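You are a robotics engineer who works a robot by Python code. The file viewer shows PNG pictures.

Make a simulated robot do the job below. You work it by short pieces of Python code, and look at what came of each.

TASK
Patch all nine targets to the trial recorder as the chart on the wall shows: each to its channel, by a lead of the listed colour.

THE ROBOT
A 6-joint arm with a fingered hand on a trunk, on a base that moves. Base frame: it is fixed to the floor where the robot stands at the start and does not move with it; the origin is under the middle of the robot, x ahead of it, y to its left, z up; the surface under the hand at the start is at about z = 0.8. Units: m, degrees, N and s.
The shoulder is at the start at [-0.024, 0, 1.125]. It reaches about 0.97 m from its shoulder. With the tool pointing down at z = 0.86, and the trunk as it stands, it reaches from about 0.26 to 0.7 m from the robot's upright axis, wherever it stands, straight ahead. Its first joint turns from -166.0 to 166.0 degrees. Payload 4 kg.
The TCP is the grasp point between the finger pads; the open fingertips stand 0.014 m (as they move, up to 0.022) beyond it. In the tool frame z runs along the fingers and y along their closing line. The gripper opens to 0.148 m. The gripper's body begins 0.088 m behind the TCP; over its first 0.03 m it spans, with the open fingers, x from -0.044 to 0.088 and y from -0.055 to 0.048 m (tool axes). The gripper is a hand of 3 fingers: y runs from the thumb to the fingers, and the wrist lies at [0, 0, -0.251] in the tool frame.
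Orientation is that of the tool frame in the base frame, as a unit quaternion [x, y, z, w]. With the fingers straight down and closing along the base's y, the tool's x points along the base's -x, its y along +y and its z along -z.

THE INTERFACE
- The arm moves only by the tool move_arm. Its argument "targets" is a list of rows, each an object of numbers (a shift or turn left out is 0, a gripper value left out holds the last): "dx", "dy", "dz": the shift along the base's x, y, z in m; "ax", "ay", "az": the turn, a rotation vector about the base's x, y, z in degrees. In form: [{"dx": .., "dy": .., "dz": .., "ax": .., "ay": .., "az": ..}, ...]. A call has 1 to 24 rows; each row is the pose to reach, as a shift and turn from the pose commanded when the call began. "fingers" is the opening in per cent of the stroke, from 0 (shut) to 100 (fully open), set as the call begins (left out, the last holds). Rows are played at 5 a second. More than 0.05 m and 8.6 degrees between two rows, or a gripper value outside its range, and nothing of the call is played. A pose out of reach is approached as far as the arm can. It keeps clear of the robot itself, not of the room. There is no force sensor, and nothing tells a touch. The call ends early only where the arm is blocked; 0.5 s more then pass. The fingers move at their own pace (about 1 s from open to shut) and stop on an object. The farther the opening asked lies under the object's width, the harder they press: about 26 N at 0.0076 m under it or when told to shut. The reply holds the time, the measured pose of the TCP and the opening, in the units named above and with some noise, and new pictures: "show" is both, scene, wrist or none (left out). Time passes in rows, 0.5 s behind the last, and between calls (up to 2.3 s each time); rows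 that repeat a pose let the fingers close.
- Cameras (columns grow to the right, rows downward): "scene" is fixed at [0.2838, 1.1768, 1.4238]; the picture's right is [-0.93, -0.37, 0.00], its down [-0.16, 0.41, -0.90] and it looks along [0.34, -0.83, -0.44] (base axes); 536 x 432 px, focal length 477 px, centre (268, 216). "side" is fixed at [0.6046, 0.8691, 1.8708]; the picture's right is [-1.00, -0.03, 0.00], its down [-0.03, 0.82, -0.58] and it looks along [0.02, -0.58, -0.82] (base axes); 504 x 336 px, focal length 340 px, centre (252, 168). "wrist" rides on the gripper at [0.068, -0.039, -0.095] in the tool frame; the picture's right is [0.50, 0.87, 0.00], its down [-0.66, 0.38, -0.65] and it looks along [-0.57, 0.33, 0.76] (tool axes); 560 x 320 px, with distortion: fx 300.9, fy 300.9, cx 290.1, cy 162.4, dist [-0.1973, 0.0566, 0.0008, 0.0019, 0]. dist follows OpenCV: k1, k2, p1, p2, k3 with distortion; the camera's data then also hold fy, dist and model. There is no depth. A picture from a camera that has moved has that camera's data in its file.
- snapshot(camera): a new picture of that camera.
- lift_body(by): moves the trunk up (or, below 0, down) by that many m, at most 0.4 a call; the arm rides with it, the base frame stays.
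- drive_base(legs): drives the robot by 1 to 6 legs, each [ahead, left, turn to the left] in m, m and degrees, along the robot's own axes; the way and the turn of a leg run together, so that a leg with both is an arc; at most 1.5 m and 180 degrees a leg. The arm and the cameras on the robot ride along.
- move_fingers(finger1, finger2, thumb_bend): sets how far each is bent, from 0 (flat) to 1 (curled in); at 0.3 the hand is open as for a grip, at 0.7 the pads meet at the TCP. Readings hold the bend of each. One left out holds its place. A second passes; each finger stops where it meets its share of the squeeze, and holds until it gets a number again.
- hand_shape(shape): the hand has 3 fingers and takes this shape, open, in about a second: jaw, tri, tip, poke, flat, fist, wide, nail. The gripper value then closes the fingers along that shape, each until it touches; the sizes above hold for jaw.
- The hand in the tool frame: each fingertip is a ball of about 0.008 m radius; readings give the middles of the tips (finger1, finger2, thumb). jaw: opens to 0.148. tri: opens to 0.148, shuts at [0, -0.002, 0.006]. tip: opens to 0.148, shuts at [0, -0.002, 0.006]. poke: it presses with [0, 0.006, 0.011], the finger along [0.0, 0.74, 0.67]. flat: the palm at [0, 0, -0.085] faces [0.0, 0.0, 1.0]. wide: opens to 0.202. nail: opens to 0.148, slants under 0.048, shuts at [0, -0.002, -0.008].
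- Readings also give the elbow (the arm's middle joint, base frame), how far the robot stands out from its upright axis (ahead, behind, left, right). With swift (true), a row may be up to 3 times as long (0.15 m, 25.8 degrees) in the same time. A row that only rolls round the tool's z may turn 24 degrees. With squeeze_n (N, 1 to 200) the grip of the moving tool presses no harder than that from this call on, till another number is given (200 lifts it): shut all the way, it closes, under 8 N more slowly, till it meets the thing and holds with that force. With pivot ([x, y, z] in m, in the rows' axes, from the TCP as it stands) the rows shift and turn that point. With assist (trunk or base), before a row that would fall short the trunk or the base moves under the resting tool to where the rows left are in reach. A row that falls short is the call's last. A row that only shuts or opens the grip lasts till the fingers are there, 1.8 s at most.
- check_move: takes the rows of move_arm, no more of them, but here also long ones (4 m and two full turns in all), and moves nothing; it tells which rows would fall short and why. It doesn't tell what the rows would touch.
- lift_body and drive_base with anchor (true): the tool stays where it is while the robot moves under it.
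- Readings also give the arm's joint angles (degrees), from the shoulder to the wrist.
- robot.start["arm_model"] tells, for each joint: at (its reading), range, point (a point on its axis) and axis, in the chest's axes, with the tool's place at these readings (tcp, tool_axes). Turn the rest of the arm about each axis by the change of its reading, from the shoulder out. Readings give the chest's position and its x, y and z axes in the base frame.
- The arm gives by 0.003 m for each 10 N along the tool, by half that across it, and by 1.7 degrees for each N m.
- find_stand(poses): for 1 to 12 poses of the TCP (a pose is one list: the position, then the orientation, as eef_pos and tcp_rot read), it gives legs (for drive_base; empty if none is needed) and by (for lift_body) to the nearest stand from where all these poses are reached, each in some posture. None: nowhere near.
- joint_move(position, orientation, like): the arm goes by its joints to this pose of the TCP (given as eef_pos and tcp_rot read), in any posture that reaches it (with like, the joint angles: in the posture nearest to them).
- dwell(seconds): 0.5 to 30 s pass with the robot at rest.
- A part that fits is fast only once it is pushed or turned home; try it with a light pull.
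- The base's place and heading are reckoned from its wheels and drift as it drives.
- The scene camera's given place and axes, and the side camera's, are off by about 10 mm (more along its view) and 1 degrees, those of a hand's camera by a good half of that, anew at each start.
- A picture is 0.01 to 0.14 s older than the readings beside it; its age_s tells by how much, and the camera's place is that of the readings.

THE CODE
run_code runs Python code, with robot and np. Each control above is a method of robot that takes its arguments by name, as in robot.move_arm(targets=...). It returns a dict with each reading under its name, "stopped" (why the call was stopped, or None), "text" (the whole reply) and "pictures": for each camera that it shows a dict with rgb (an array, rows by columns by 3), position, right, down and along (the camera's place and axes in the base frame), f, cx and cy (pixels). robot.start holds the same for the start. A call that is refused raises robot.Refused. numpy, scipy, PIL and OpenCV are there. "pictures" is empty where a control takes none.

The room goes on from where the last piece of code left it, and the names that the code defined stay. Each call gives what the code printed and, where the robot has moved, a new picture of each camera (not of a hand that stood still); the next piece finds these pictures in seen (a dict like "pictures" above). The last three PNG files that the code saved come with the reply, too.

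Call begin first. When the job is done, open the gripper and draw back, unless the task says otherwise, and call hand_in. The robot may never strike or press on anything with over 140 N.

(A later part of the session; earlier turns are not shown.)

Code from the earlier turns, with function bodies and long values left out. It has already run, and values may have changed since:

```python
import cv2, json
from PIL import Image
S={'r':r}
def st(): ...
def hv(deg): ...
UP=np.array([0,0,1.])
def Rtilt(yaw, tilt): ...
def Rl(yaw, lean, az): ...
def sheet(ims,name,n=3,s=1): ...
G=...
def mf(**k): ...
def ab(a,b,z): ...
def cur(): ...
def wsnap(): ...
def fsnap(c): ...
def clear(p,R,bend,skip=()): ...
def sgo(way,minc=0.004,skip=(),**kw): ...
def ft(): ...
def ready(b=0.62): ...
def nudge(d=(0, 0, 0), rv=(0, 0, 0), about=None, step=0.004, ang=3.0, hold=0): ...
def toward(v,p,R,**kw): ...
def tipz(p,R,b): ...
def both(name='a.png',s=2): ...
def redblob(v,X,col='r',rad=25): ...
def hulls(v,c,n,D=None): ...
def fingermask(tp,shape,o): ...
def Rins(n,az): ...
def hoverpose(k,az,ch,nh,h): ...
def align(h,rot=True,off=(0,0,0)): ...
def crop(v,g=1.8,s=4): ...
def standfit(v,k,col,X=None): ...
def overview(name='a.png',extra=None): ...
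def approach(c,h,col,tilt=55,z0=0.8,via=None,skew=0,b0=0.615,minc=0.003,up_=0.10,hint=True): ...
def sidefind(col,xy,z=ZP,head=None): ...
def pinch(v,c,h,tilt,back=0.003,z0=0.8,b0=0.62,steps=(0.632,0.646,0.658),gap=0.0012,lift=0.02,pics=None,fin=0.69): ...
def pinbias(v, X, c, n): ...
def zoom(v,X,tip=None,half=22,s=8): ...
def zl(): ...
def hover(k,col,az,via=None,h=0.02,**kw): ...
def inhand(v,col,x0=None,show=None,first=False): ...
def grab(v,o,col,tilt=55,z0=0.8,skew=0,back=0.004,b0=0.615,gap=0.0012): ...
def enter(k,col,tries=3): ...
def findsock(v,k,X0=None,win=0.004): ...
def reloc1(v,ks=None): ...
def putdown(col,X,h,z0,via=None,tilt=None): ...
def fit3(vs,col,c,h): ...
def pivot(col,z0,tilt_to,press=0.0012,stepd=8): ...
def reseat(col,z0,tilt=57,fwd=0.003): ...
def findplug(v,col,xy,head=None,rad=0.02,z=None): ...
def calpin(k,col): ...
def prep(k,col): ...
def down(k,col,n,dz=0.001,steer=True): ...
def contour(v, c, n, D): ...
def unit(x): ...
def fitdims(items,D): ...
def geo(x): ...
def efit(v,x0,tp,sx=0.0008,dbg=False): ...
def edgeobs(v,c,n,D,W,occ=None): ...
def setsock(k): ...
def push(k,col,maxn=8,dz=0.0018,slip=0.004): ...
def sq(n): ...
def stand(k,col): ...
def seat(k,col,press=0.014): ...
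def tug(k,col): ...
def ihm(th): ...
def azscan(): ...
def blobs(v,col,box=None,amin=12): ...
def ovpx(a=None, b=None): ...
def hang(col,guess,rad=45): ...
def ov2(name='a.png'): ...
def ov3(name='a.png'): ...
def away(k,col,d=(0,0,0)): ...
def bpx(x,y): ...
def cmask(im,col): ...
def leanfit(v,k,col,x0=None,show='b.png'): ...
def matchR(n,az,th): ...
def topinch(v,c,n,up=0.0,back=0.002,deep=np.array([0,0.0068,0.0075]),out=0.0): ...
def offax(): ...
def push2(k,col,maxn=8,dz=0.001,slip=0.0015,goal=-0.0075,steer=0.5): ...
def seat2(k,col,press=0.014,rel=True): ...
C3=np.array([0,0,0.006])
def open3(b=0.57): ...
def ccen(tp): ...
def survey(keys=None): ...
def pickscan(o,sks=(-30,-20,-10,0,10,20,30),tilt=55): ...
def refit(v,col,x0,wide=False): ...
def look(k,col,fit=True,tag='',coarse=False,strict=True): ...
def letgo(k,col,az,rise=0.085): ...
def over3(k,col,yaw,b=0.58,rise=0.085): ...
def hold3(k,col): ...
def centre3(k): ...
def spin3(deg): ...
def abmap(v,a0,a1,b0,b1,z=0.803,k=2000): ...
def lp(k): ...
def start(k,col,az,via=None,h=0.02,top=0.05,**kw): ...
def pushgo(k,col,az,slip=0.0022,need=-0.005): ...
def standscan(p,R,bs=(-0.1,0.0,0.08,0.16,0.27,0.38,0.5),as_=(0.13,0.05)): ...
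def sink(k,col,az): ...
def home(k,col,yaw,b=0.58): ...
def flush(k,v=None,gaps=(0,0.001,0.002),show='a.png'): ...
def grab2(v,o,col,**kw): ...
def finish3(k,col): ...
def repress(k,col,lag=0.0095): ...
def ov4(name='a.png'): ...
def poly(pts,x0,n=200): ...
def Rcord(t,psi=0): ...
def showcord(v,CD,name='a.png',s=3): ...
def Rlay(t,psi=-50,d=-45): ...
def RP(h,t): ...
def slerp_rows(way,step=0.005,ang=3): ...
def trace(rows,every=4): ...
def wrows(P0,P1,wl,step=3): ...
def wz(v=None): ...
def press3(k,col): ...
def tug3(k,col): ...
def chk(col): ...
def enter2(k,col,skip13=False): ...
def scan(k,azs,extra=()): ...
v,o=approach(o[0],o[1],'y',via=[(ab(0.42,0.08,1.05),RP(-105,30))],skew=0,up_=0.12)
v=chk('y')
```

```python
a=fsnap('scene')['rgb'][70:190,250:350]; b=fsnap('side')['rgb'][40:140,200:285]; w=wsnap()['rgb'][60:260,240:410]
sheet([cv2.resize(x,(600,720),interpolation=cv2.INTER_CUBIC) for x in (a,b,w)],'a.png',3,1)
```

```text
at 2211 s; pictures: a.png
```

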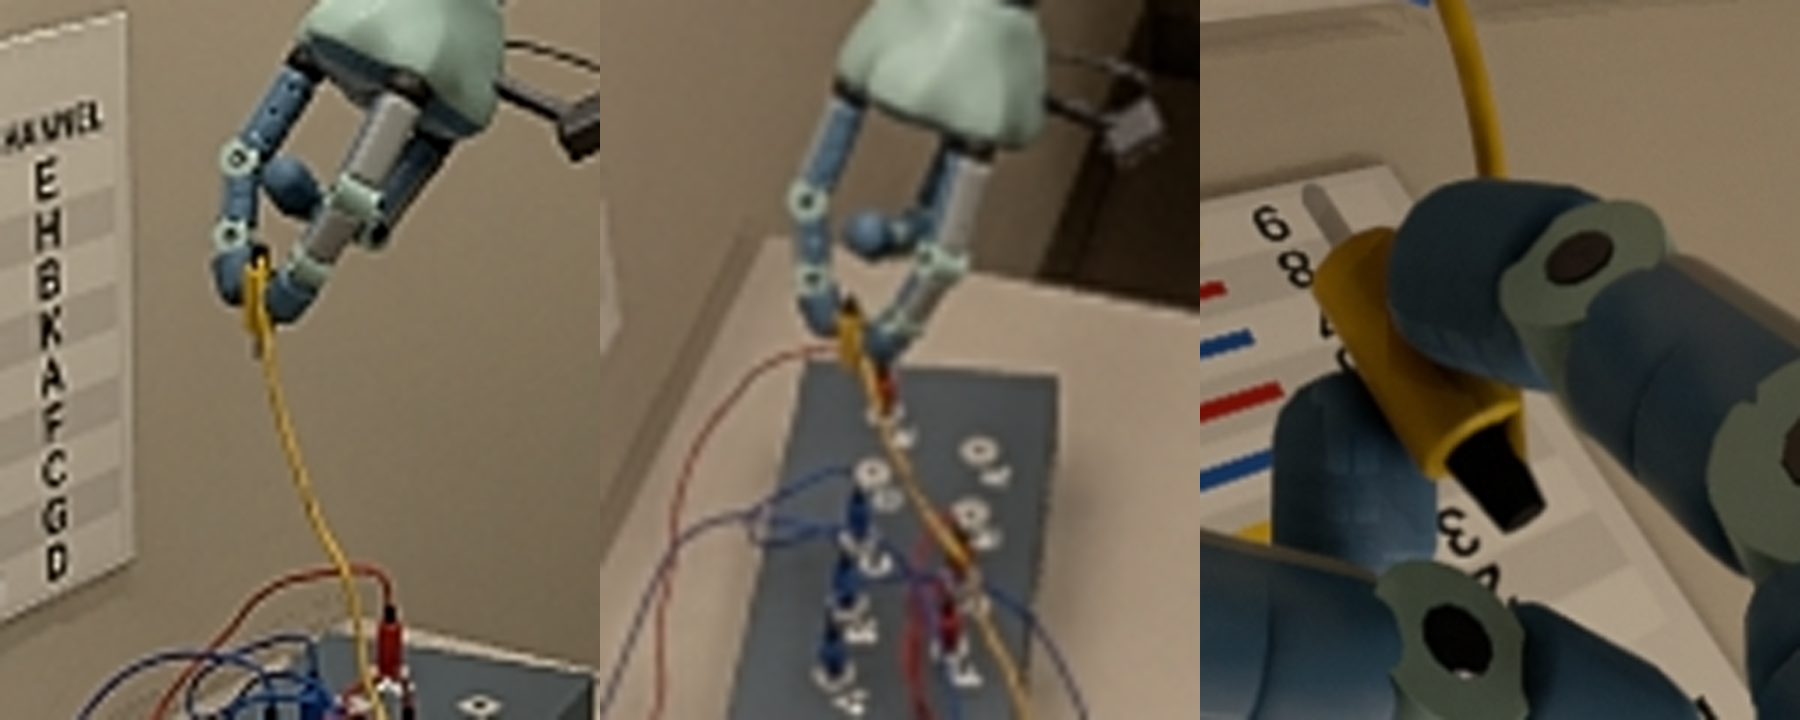

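```python
sgo([(ab(0.69,0.10,1.08),RP(-115,20)),(ab(0.70,0.03,1.04),RP(-110,35))],step=0.012,ang=4); chk('y'); st()
a=fsnap('scene')['rgb'][110:290,220:370]; b=fsnap('side')['rgb'][50:200,185:310]
sheet([cv2.resize(x,(700,840),interpolation=cv2.INTER_CUBIC) for x in (a,b)],'a.png',2,1)
```

```text
grip [ 0.8  9.6 12.8] [34.4  1.6] 42 44 [3.0, 3.0, 25.7]
pos [0.6844, -0.1525, 1.0396] q [-10.9, 41.0, 0.0, 64.4, -35.4, 80.8, -62.9] w 0.0379 [0.66, 0.65, 1.0] [[0.0125, 0.0079, 0.0077], [-0.0131, 0.0096, 0.0096], [-0.0001, 0.0292, -0.0393]] base [0.1187, 0.0198, -14.7] t 2216.2
at 2216 s; pictures: scene, wrist, side, a.png
```

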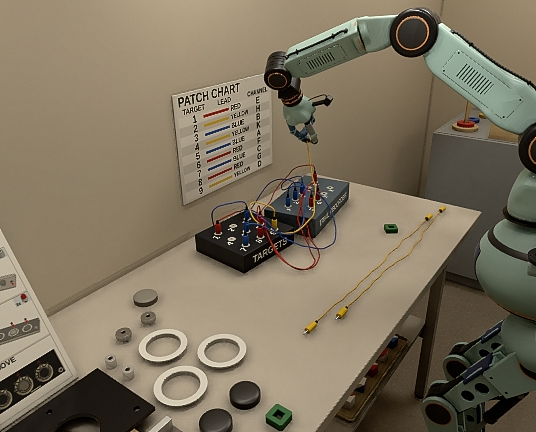

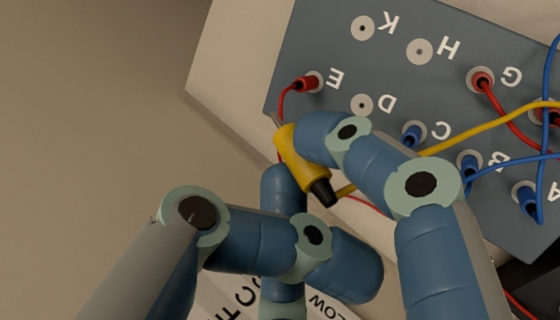

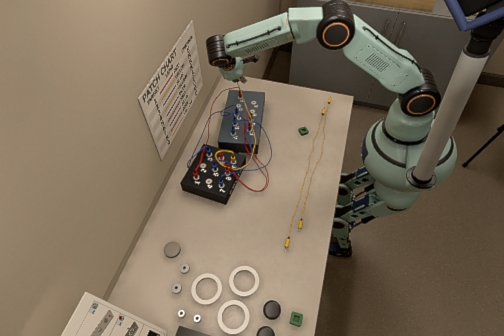

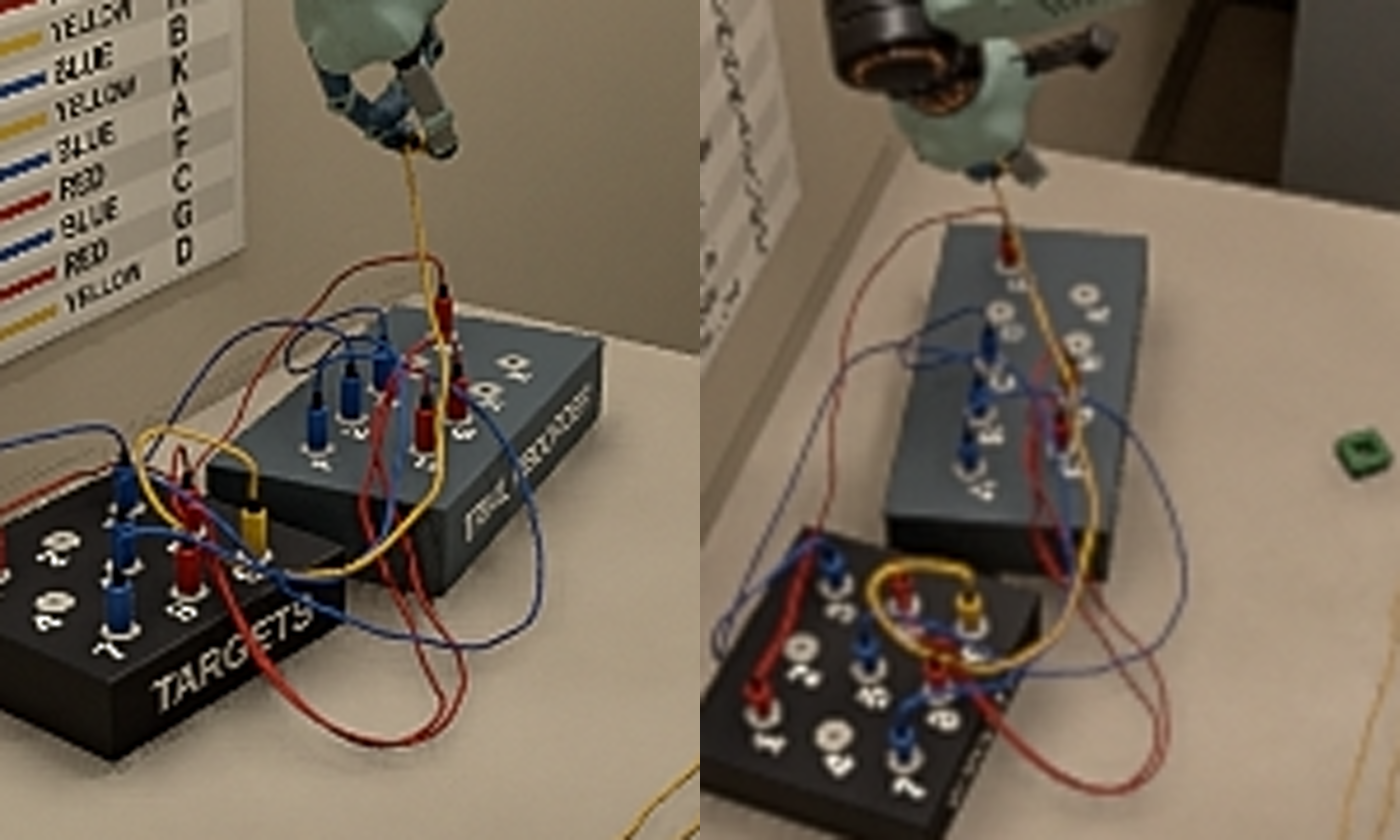

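```python
reloc1(wsnap())
ch,nh=S['ih'][:2]
scan('D',(170,185,200,210,220,228,236,245))
```

```text
reloc 3 [0.  0.1 0. ]
D 170 {'E': 0.0108, 'C': 0.0086} [   7.   34.  110.  127.    9. -139.] True
D 185 {'E': 0.0071, 'C': 0.0147} [  11.   35.  107.   91.   18. -119.] True
D 200 {'E': 0.0078, 'C': 0.0206} [  15.   38.  101.   72.   29. -116.] True
D 210 {'E': 0.0111, 'C': 0.0246} [  17.   40.   96.   63.   36. -116.] True
D 220 {'E': 0.0159} [  18.   43.   90.   56.   44. -118.] True
D 228 {'E': 0.0162} [  18.   45.   84.   51.   50. -119.] True
D 236 {'E': 0.0097} [  18.   48.   78.   46.   56. -121.] True
D 245 {'E': 0.0016} [  18.   52.   70.   42.   63. -124.] True
at 2216 s; pictures: none, as the robot has not moved
```

```python
p,R=hoverpose('D',222,*S['ih'][:2],0.065)
sgo([(ab(0.71,0.0,0.995),RP(-125,15)),(p,R)],step=0.01,ang=4); chk('y'); st()
def zz(name='a.png'):
    a=fsnap('scene')['rgb'][110:290,220:370]; b=fsnap('side')['rgb'][50:200,185:310]
    sheet([cv2.resize(x,(700,840),interpolation=cv2.INTER_CUBIC) for x in (a,b)],name,2,1)
zz()
```

```text
grip [ 0.5  9.8 13.4] [35.5  1.9] 42 43 [3.6, 3.2, 25.7]
pos [0.6853, -0.1825, 0.9604] q [18.2, 36.6, 0.0, 87.9, 49.8, 49.8, -111.0] w 0.0373 [0.66, 0.65, 1.0] [[0.0125, 0.0079, 0.0077], [-0.0131, 0.0096, 0.0096], [-0.0001, 0.0292, -0.0393]] base [0.1187, 0.0198, -14.7] t 2221.5
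at 2221 s; pictures: scene, wrist, side, a.png
```

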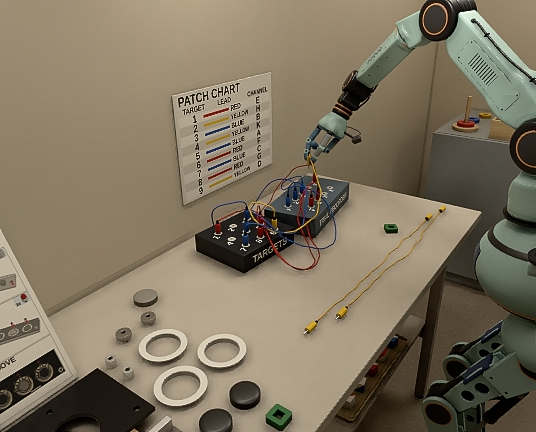

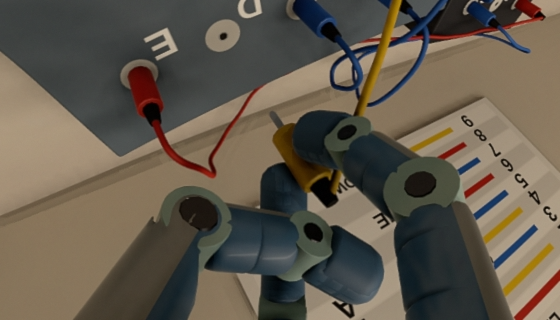

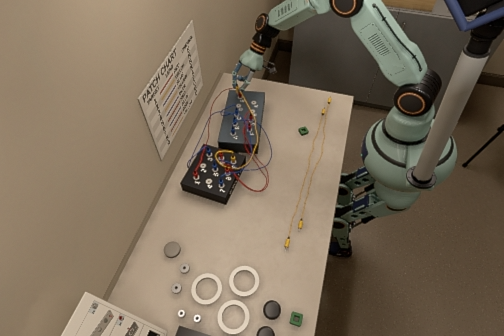

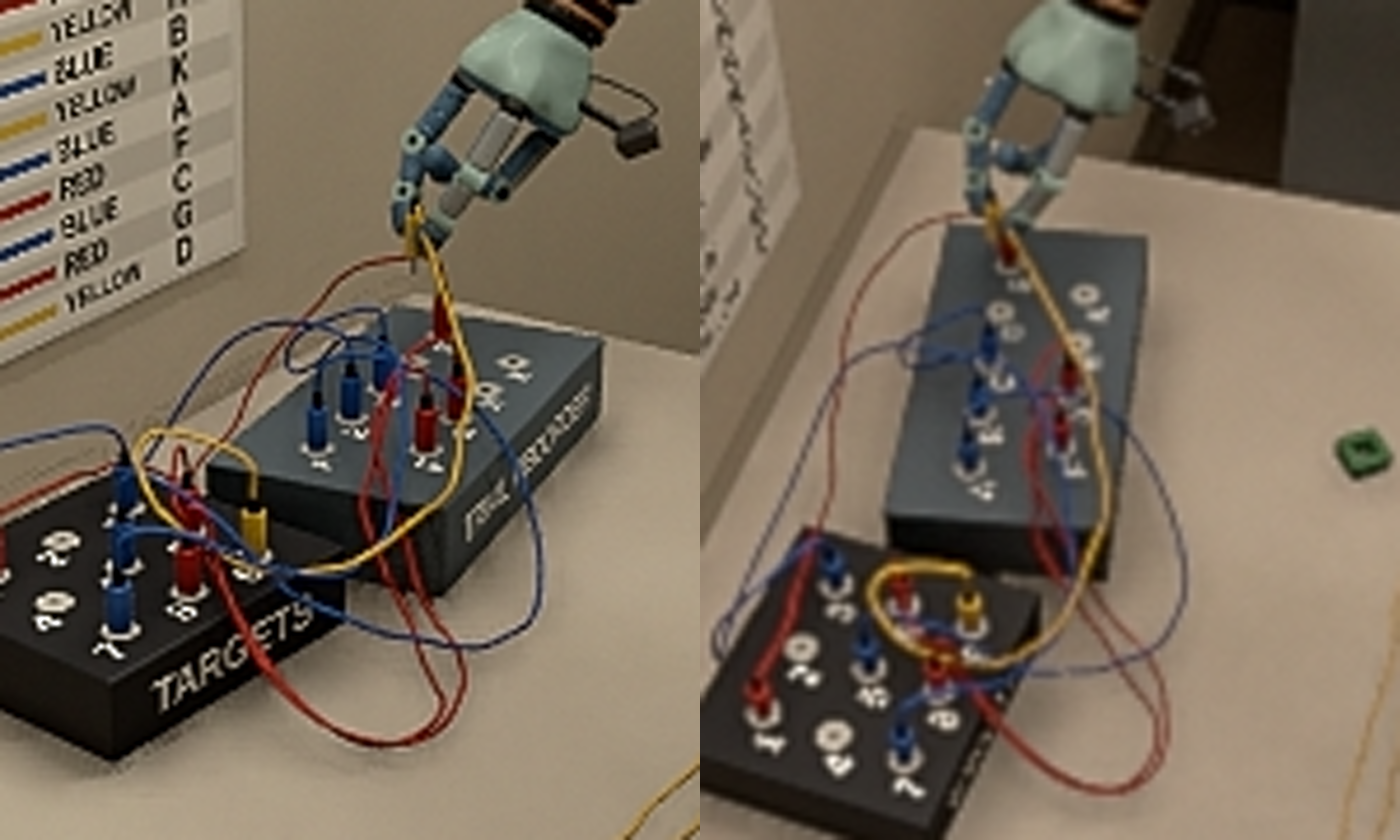

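```python
start('D','y',222,h=0.02,top=0)
```

```text
insert clearance {'rbox': 0.0148, 'E': 0.016}
pos [0.6853, -0.1842, 0.9148] q [18.2, 41.0, 0.0, 88.2, 53.7, 47.0, -116.6] w 0.0376 [0.66, 0.65, 1.0] [[0.0125, 0.0079, 0.0077], [-0.0131, 0.0096, 0.0096], [-0.0001, 0.0292, -0.0393]] base [0.1187, 0.0198, -14.7] t 2222.4
reloc 1 [-0.1 -1.2  0. ]
hover far 1.9 side -2.7 h 17.2 | tilt [-1.5 -0.2] ih [ 0.1 10.  13.9] [36.4  2.7] 40 / 43 disc 72
(np.float64(4.1), np.float64(3.5), np.float64(25.7))
at 2222 s; pictures: scene, wrist, side, b.png
```

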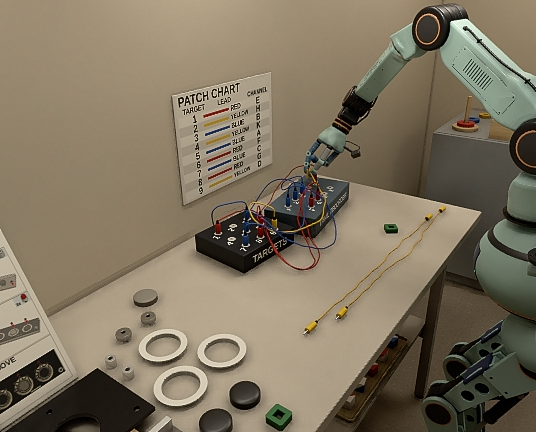

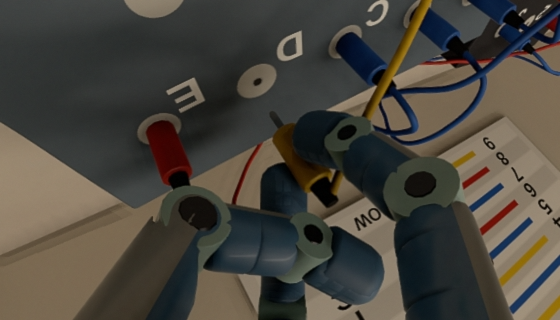

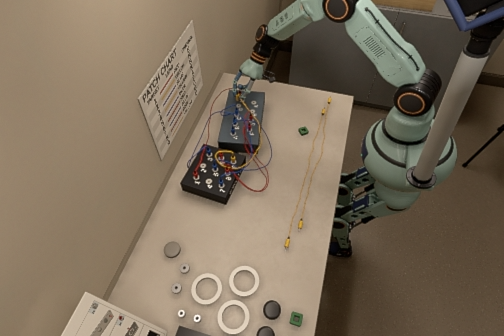

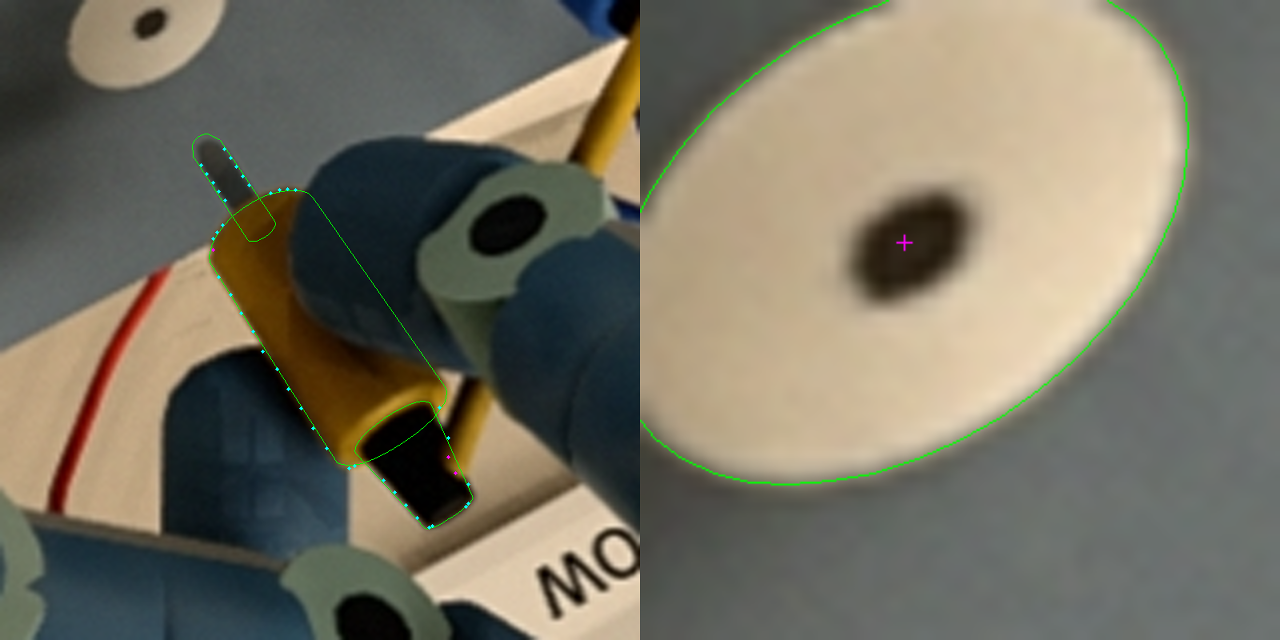

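```python
enter2('D','y')
```

```text
13mm far -1.8 side 0.3 h 14.3 | tilt [-1.2 -0.3] ih [ 0.2 10.  13.7] [36.3  2.4] 41 / 43 disc 72
8mm far 0.0 side 0.2 h 6.2 | tilt [-0.2  0.2] ih [ 0.2 10.1 13.8] [36.3  2.5] 40 / 43 disc 65
3mm far -0.3 side 0.3 h 4.0 | tilt [0.3 0.2] ih [ 0.3 10.  13.6] [35.9  2.2] 40 / 43 disc 66
down far -0.1 side 0.3 h 2.6 | tilt [0.  0.2] ih [ 0.2 10.  13.7] [36.1  2.4] 41 / 43 disc 66
down far -0.3 side -0.7 h 2.1 | tilt [1.2 0.2] ih [ 0.5  9.9 13.4] [35.3  1.6] 41 / 43 disc 63
down far -0.3 side -0.1 h 1.9 | tilt [2.1 0.4] ih [ 0.6  9.8 13.1] [34.5  1.1] 41 / 43 disc 67
down far -0.4 side 0.0 h 1.4 | tilt [1.3 0.3] ih [ 0.5  9.9 13.4] [35.2  1.5] 42 / 43 disc 64
down far 0.2 side 0.1 h -0.1 | tilt [-0.6  0.1] ih [ 0.1 10.1 13.8] [36.7  2.7] 41 / 43 disc 63
(np.float64(4.2), np.float64(3.4), np.float64(25.7))
at 2228 s; pictures: scene, wrist, side, a.png
```

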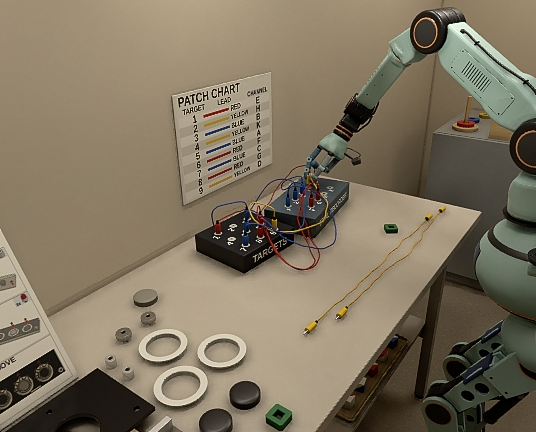

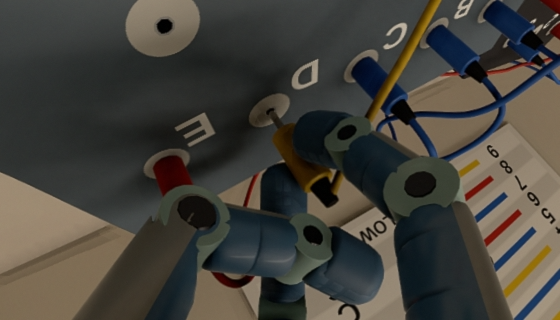

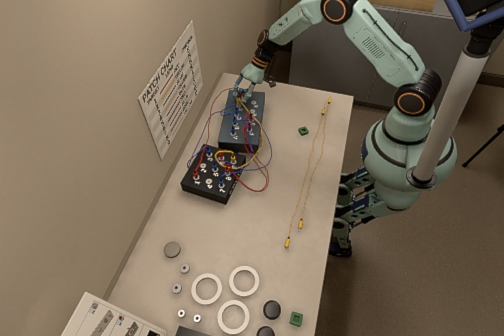

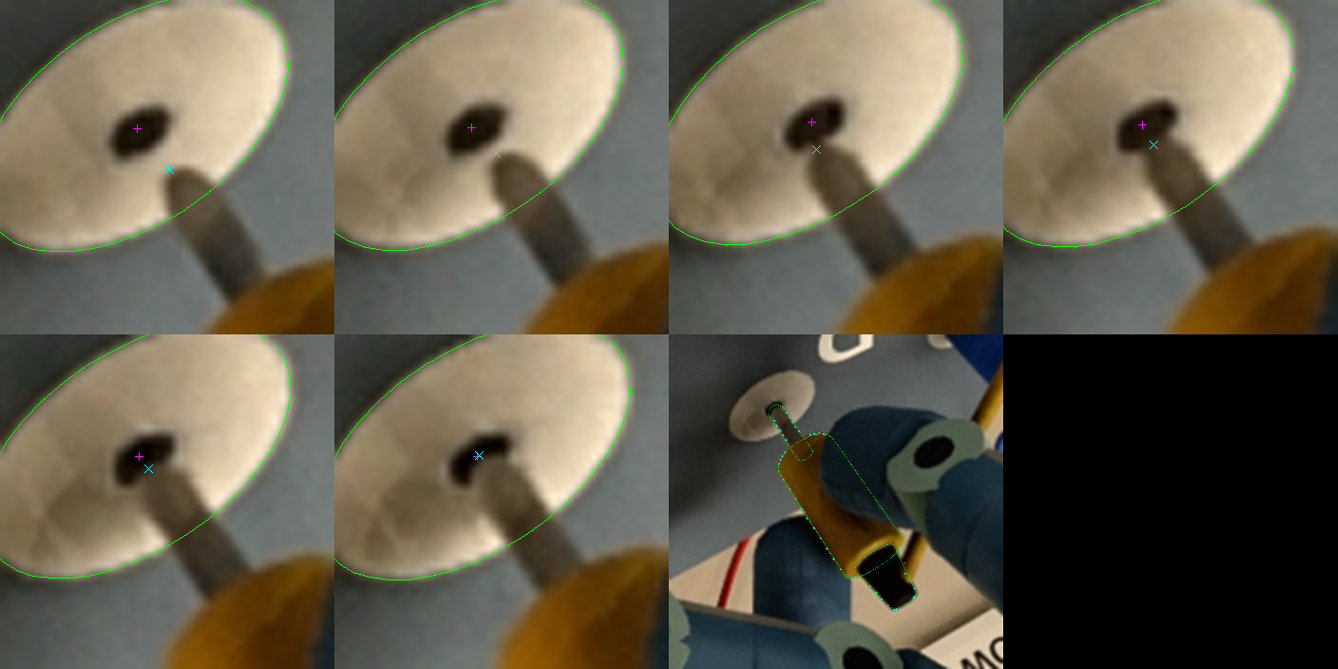

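```python
ims=down('D','y',2)
sheet(ims+[cv2.resize(S['dbg'],(352,352))],'a.png',3,1.3); print(offax())
```

```text
down far -0.5 side 0.0 h -1.0 | tilt [1.2 0.4] ih [ 0.6  9.8 13.3] [35.3  1.6] 41 / 43 disc 62
down far -0.2 side 0.0 h -2.3 | tilt [-0.4 -0.6] ih [ 0.7  9.7 13.1] [37.1  2.1] 42 / 43 disc 64
(np.float64(4.4), np.float64(3.3), np.float64(25.6))
at 2229 s; pictures: scene, wrist, side, a.png
```

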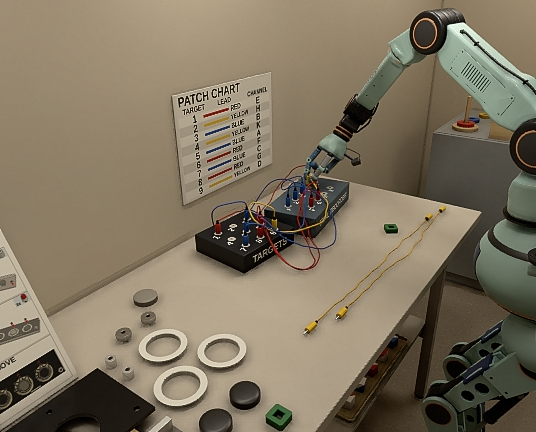

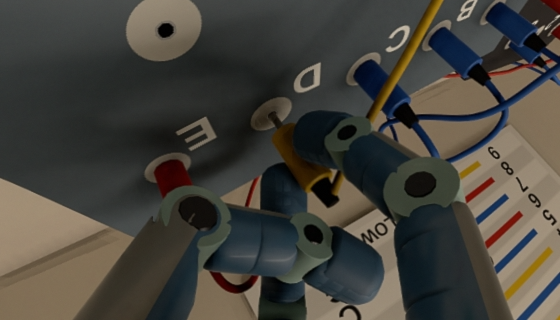

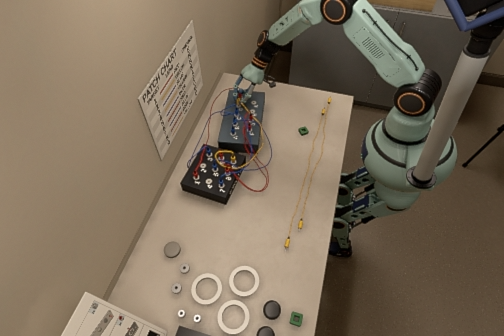

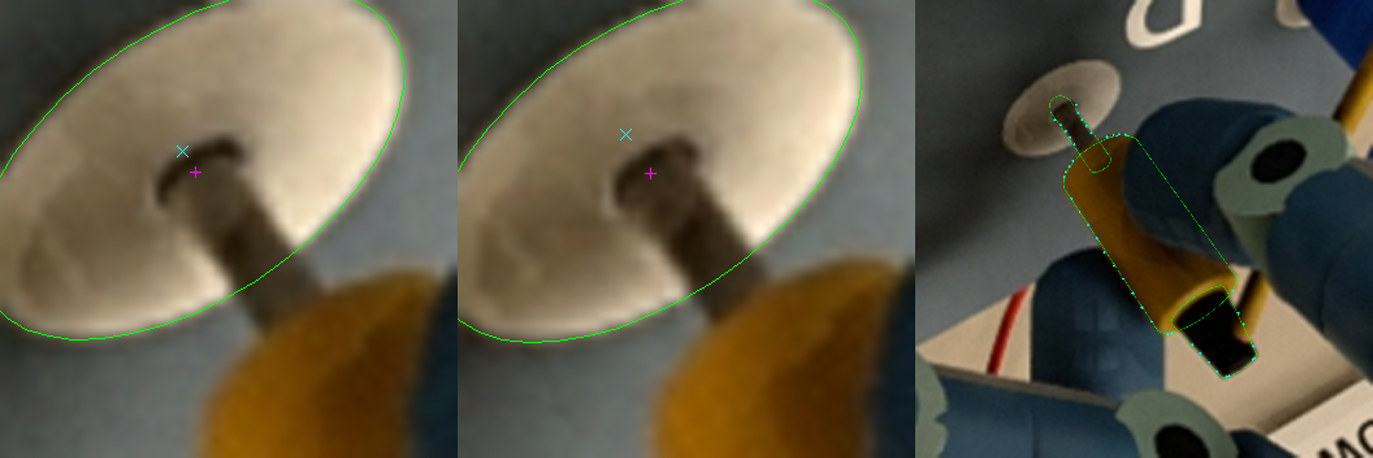

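```python
ims=down('D','y',1)
ims=push2('D','y',goal=-0.006,slip=0.0022); sheet(ims+[cv2.resize(S['dbg'],(352,352))],'d.png',4,0.9)
if S['L']['h']<-0.005 and np.abs(S['L']['n'][:2]).max()<0.1:
    mf(finger1=0.645,finger2=0.645); mf(finger1=0.62,finger2=0.62)
    v=wsnap(); c,n,x,X=leanfit(v,'D','y',show='a.png'); S['lf']=(v,c,n,x,X)
```

```text
down far -1.0 side 0.1 h -2.7 | tilt [-2.6 -0.8] ih [ 0.4 10.  13.4] [38.7  3.5] 40 / 42 disc 64
push far -1.6 side 0.0 h -3.0 | tilt [-3.2 -0.6] ih [ 0.2 10.3 13.5] [39.1  4.1] 39 / 42 disc 63
    hand down 1.2 of 1.0; off/along/sep 4.6 2.9 23.2
push far -0.4 side 0.1 h -3.5 | tilt [-1.6 -0.6] ih [ 0.3 10.3 13.1] [38.   2.9] 40 / 42 disc 60
    hand down 1.5 of 2.0; off/along/sep 4.4 2.7 23.2
push far -0.5 side 0.0 h -4.3 | tilt [-1.3 -0.6] ih [ 0.4 10.4 12.8] [37.7  2.8] 39 / 42 disc 57
    hand down 2.2 of 3.0; off/along/sep 3.8 2.3 23.2
push far -0.1 side 0.1 h -5.0 | tilt [-0.9 -0.4] ih [ 0.6 10.4 12.4] [37.4  2.8] 37 / 41 disc 56
    hand down 3.7 of 4.0; off/along/sep 3.5 2.1 23.2
at 2231 s; pictures: scene, wrist, side, d.png
```

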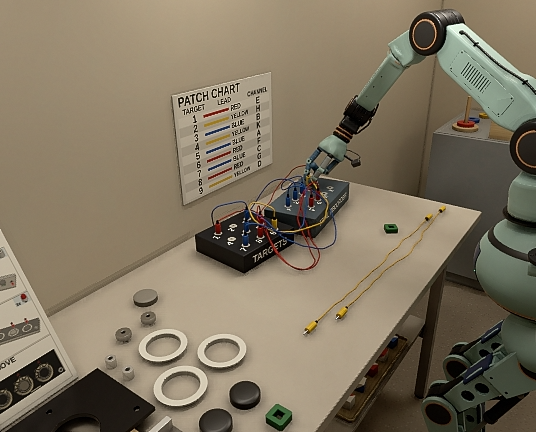

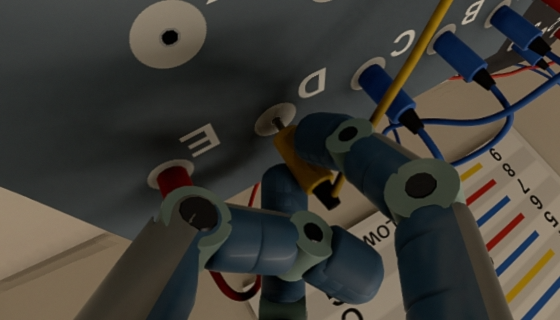

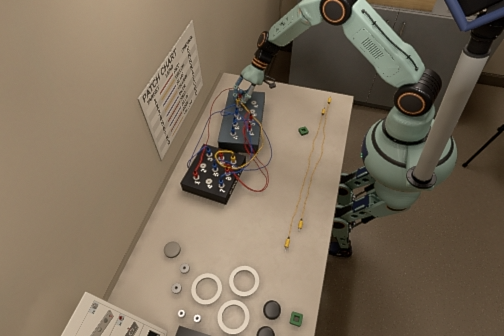

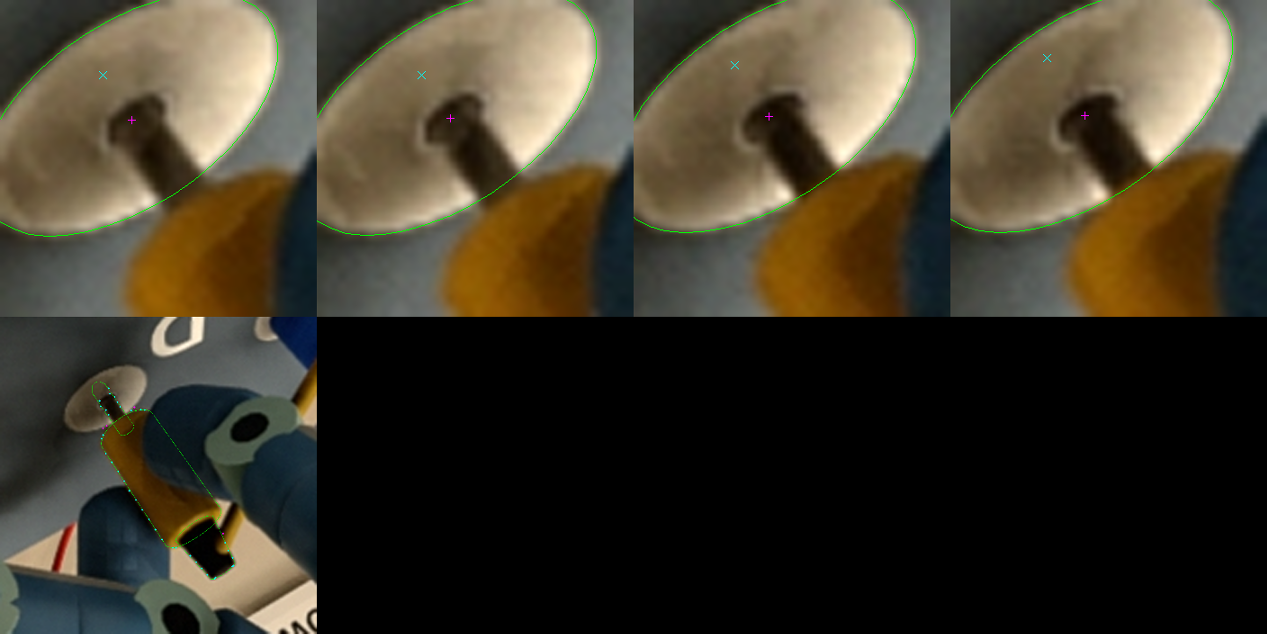

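```python
for i in range(2):
    nudge(-UP*0.001,step=0.002); look('D','y',tag='push'); print(offax())
    if S['L']['h']<-0.006 or offax()[0]>5.5: break
sheet([zl(),cv2.resize(S['dbg'],(352,352))],'d.png',2,1.3)
```

```text
push far -2.1 side 0.0 h -6.8 | tilt [-5.7 -0.9] ih [ 0.4 10.4 12.8] [41.2  5.7] 38 / 41 disc 51
(np.float64(3.9), np.float64(2.2), np.float64(23.2))
at 2232 s; pictures: scene, wrist, side, d.png
```

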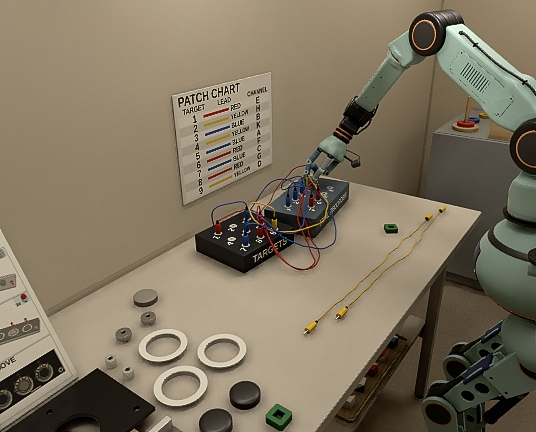

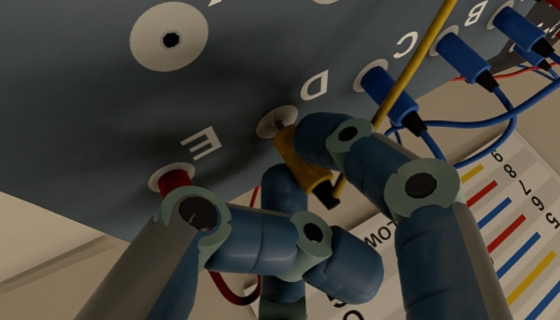

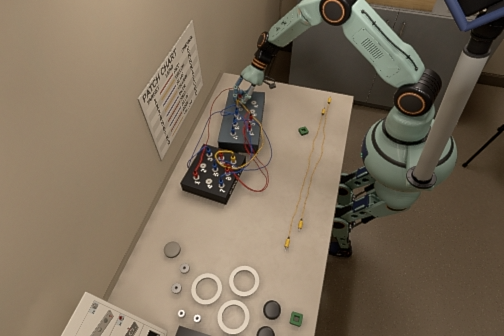

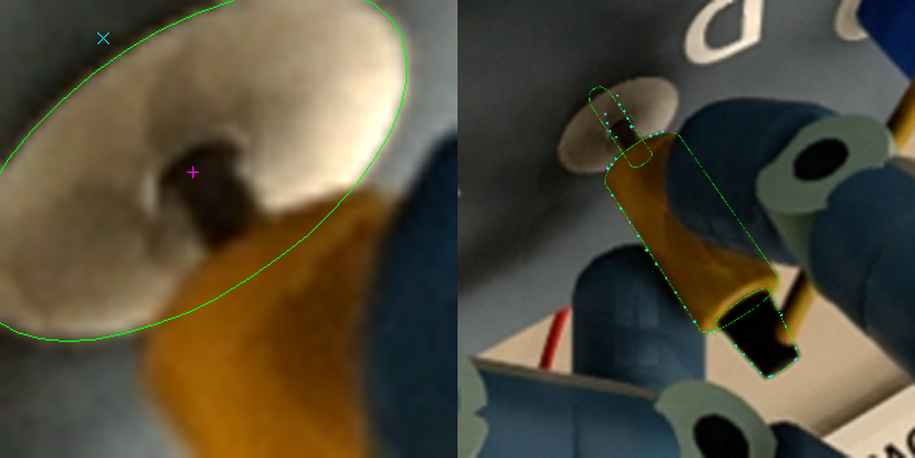

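```python
mf(finger1=0.645,finger2=0.645); mf(finger1=0.62,finger2=0.62)
v=wsnap(); c,n,x,X=leanfit(v,'D','y',show='b.png'); S['lf']=(v,c,n,x,X); zz()
```

```text
lean 6.9 toward az 13 depth 7.0
at 2234 s; pictures: scene, wrist, side, b.png, a.png
```

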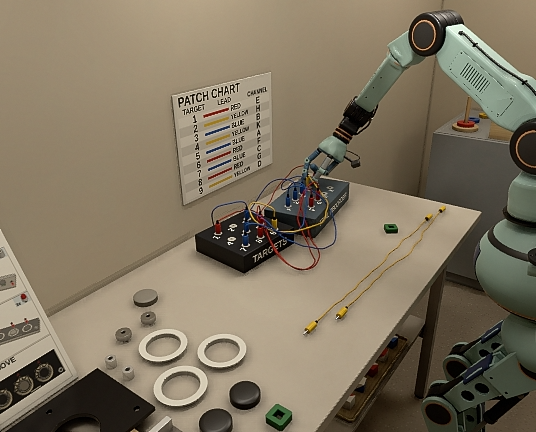

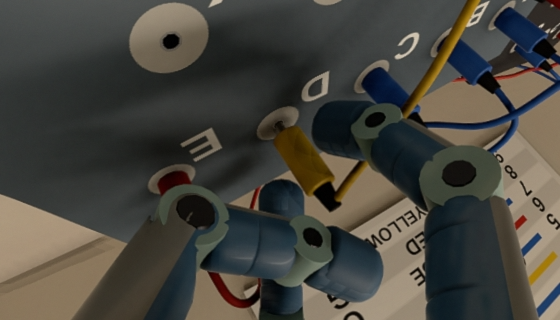

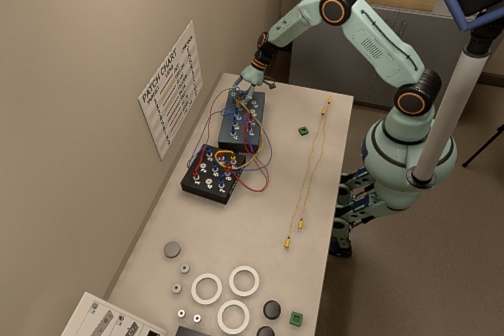

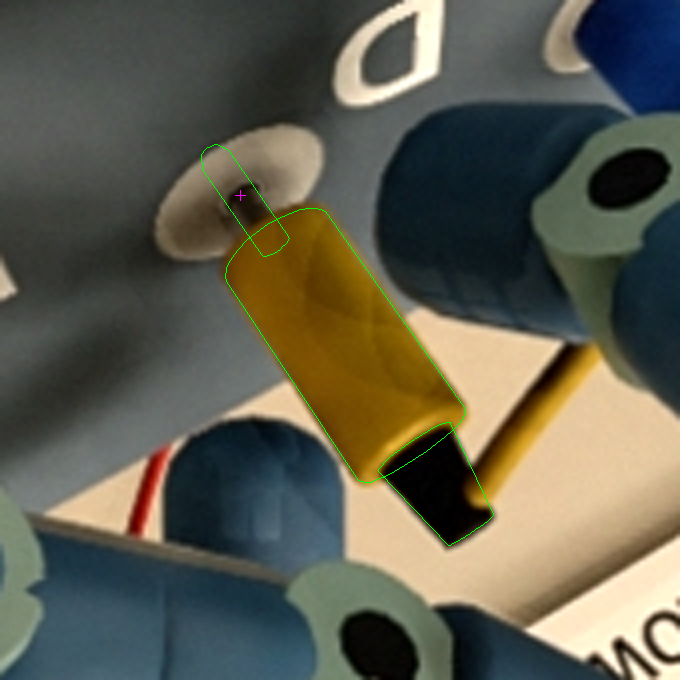

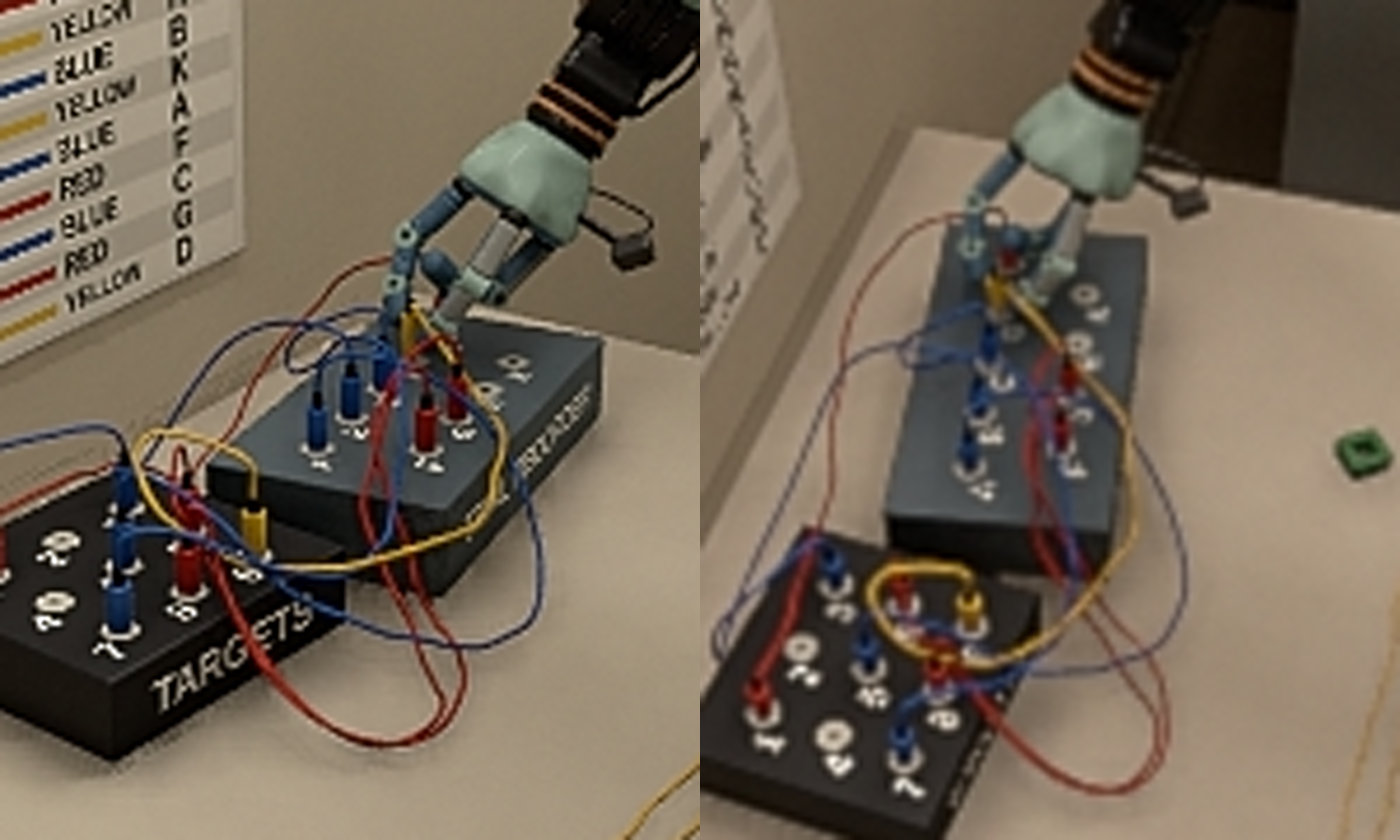

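```python
p,R=cur()
for d in [hv(222)*0.0,hv(222)*0.008+UP*0.004,hv(222)*0.014+UP*0.012,hv(222)*0.016+UP*0.025]:
    print(clear(p+d,R,S['r']['bend']))
nudge(hv(222)*0.008+UP*0.004,step=0.003); a=wsnap()['rgb']
nudge(hv(222)*0.004+UP*0.010,step=0.003); b=wsnap()['rgb']
nudge(UP*0.012,step=0.003); c_=wsnap()['rgb']
sheet([a,b,c_],'b.png',2,1.3)
```

```text
{'rbox': 0.0192, 'E': 0.0203}
{'rbox': 0.0232, 'E': 0.0147}
{'E': 0.0113}
{'E': 0.0148}
at 2237 s; pictures: scene, wrist, side, b.png
```

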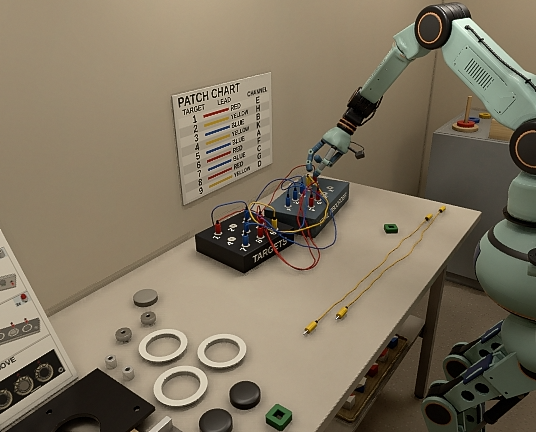

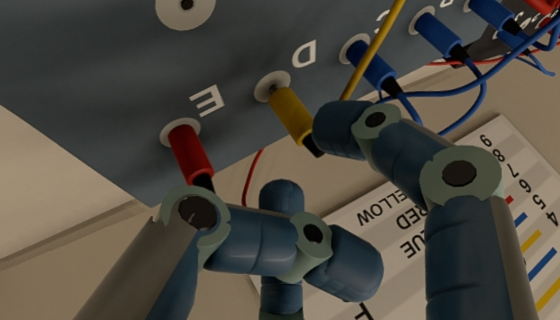

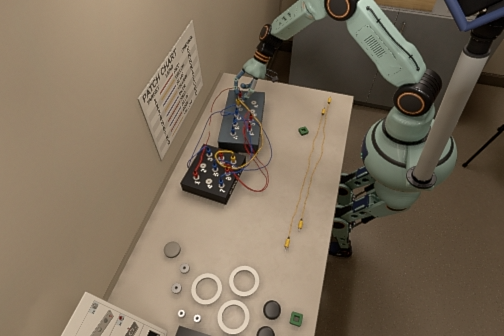

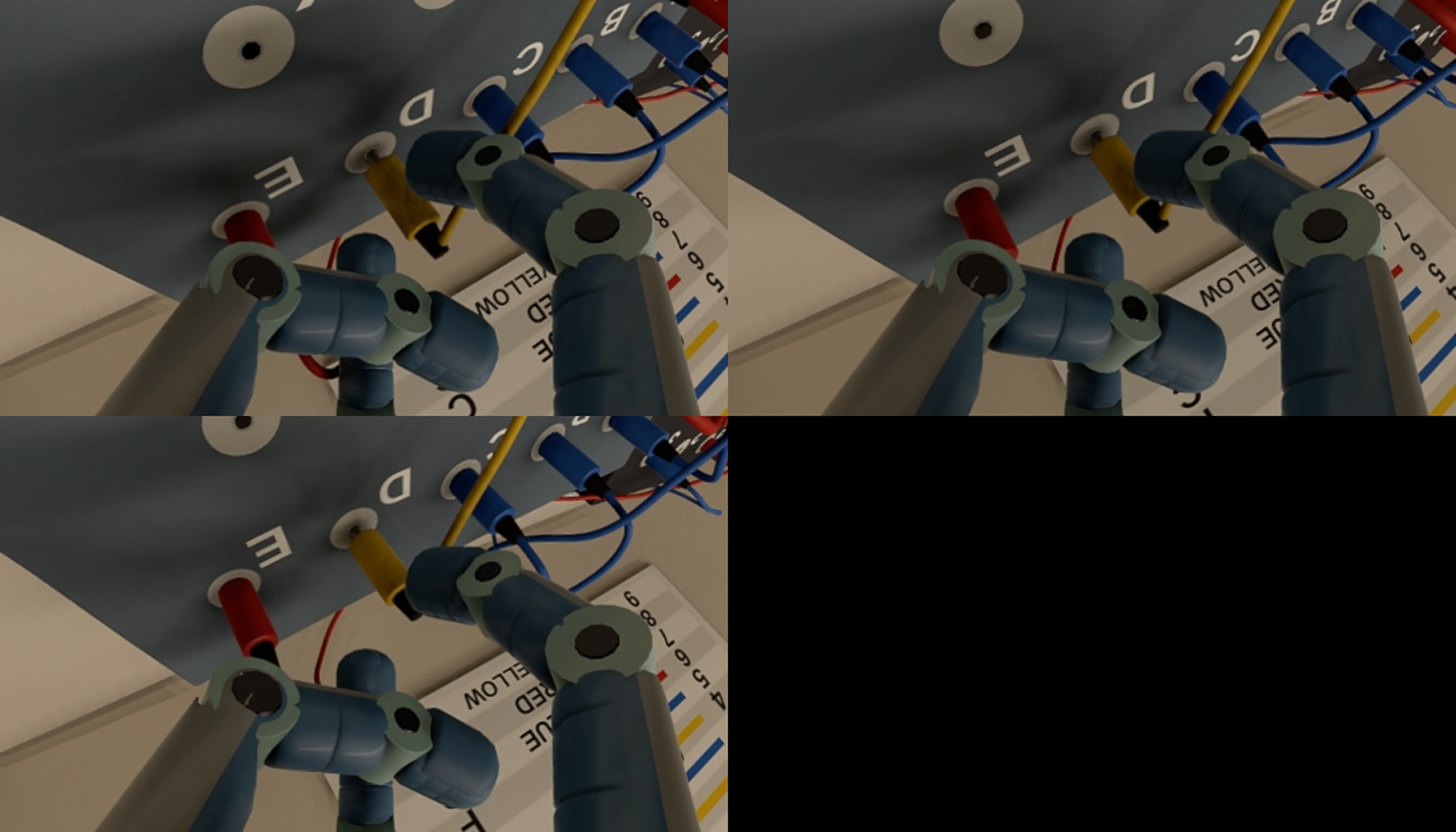

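```python
v,c,n,x,X=S['lf']; B=c-n*0.0215; az=222; R=Rtilt(az,0)
sgo([(B+UP*0.045+hv(az)*0.012,Rl(az,18,az+180)),(B+UP*0.085+hv(az)*0.005-R@C3,R)],step=0.008,ang=4); st()
for yaw in range(-120,0,10):
    R=Rtilt(yaw,0); print(yaw, clear(G['D']+UP*0.034-R@C3,R,[0.615]*3))
v=wsnap(); Image.fromarray(cv2.resize(v['rgb'],None,fx=1.6,fy=1.6)).save('b.png'); zz()
```

```text
pos [0.6984, -0.173, 0.9974] q [3.9, 39.3, 0.0, 66.7, 0.4, 66.0, -60.7] w 0.0363 [0.62, 0.62, 1.0] [[0.0197, 0.011, 0.0056], [-0.0191, 0.0107, 0.0064], [0.0012, 0.0286, -0.0374]] base [0.1187, 0.0198, -14.7] t 2240.1
-120 {'E': 0.0096, 'C': 0.0169}
-110 {'E': 0.0034, 'C': 0.0228}
-100 {'E': -0.0007}
-90 {'E': -0.0006}
-80 {'E': 0.0037, 'C': 0.0226}
-70 {'E': 0.0101, 'C': 0.0167}
-60 {'E': 0.017, 'C': 0.0097}
-50 {'E': 0.0229, 'C': 0.0034}
-40 {'C': -0.0008}
-30 {'C': -0.0007}
-20 {'E': 0.0226, 'C': 0.0036}
-10 {'E': 0.0166, 'C': 0.0099}
at 2240 s; pictures: scene, wrist, side, b.png, a.png
```

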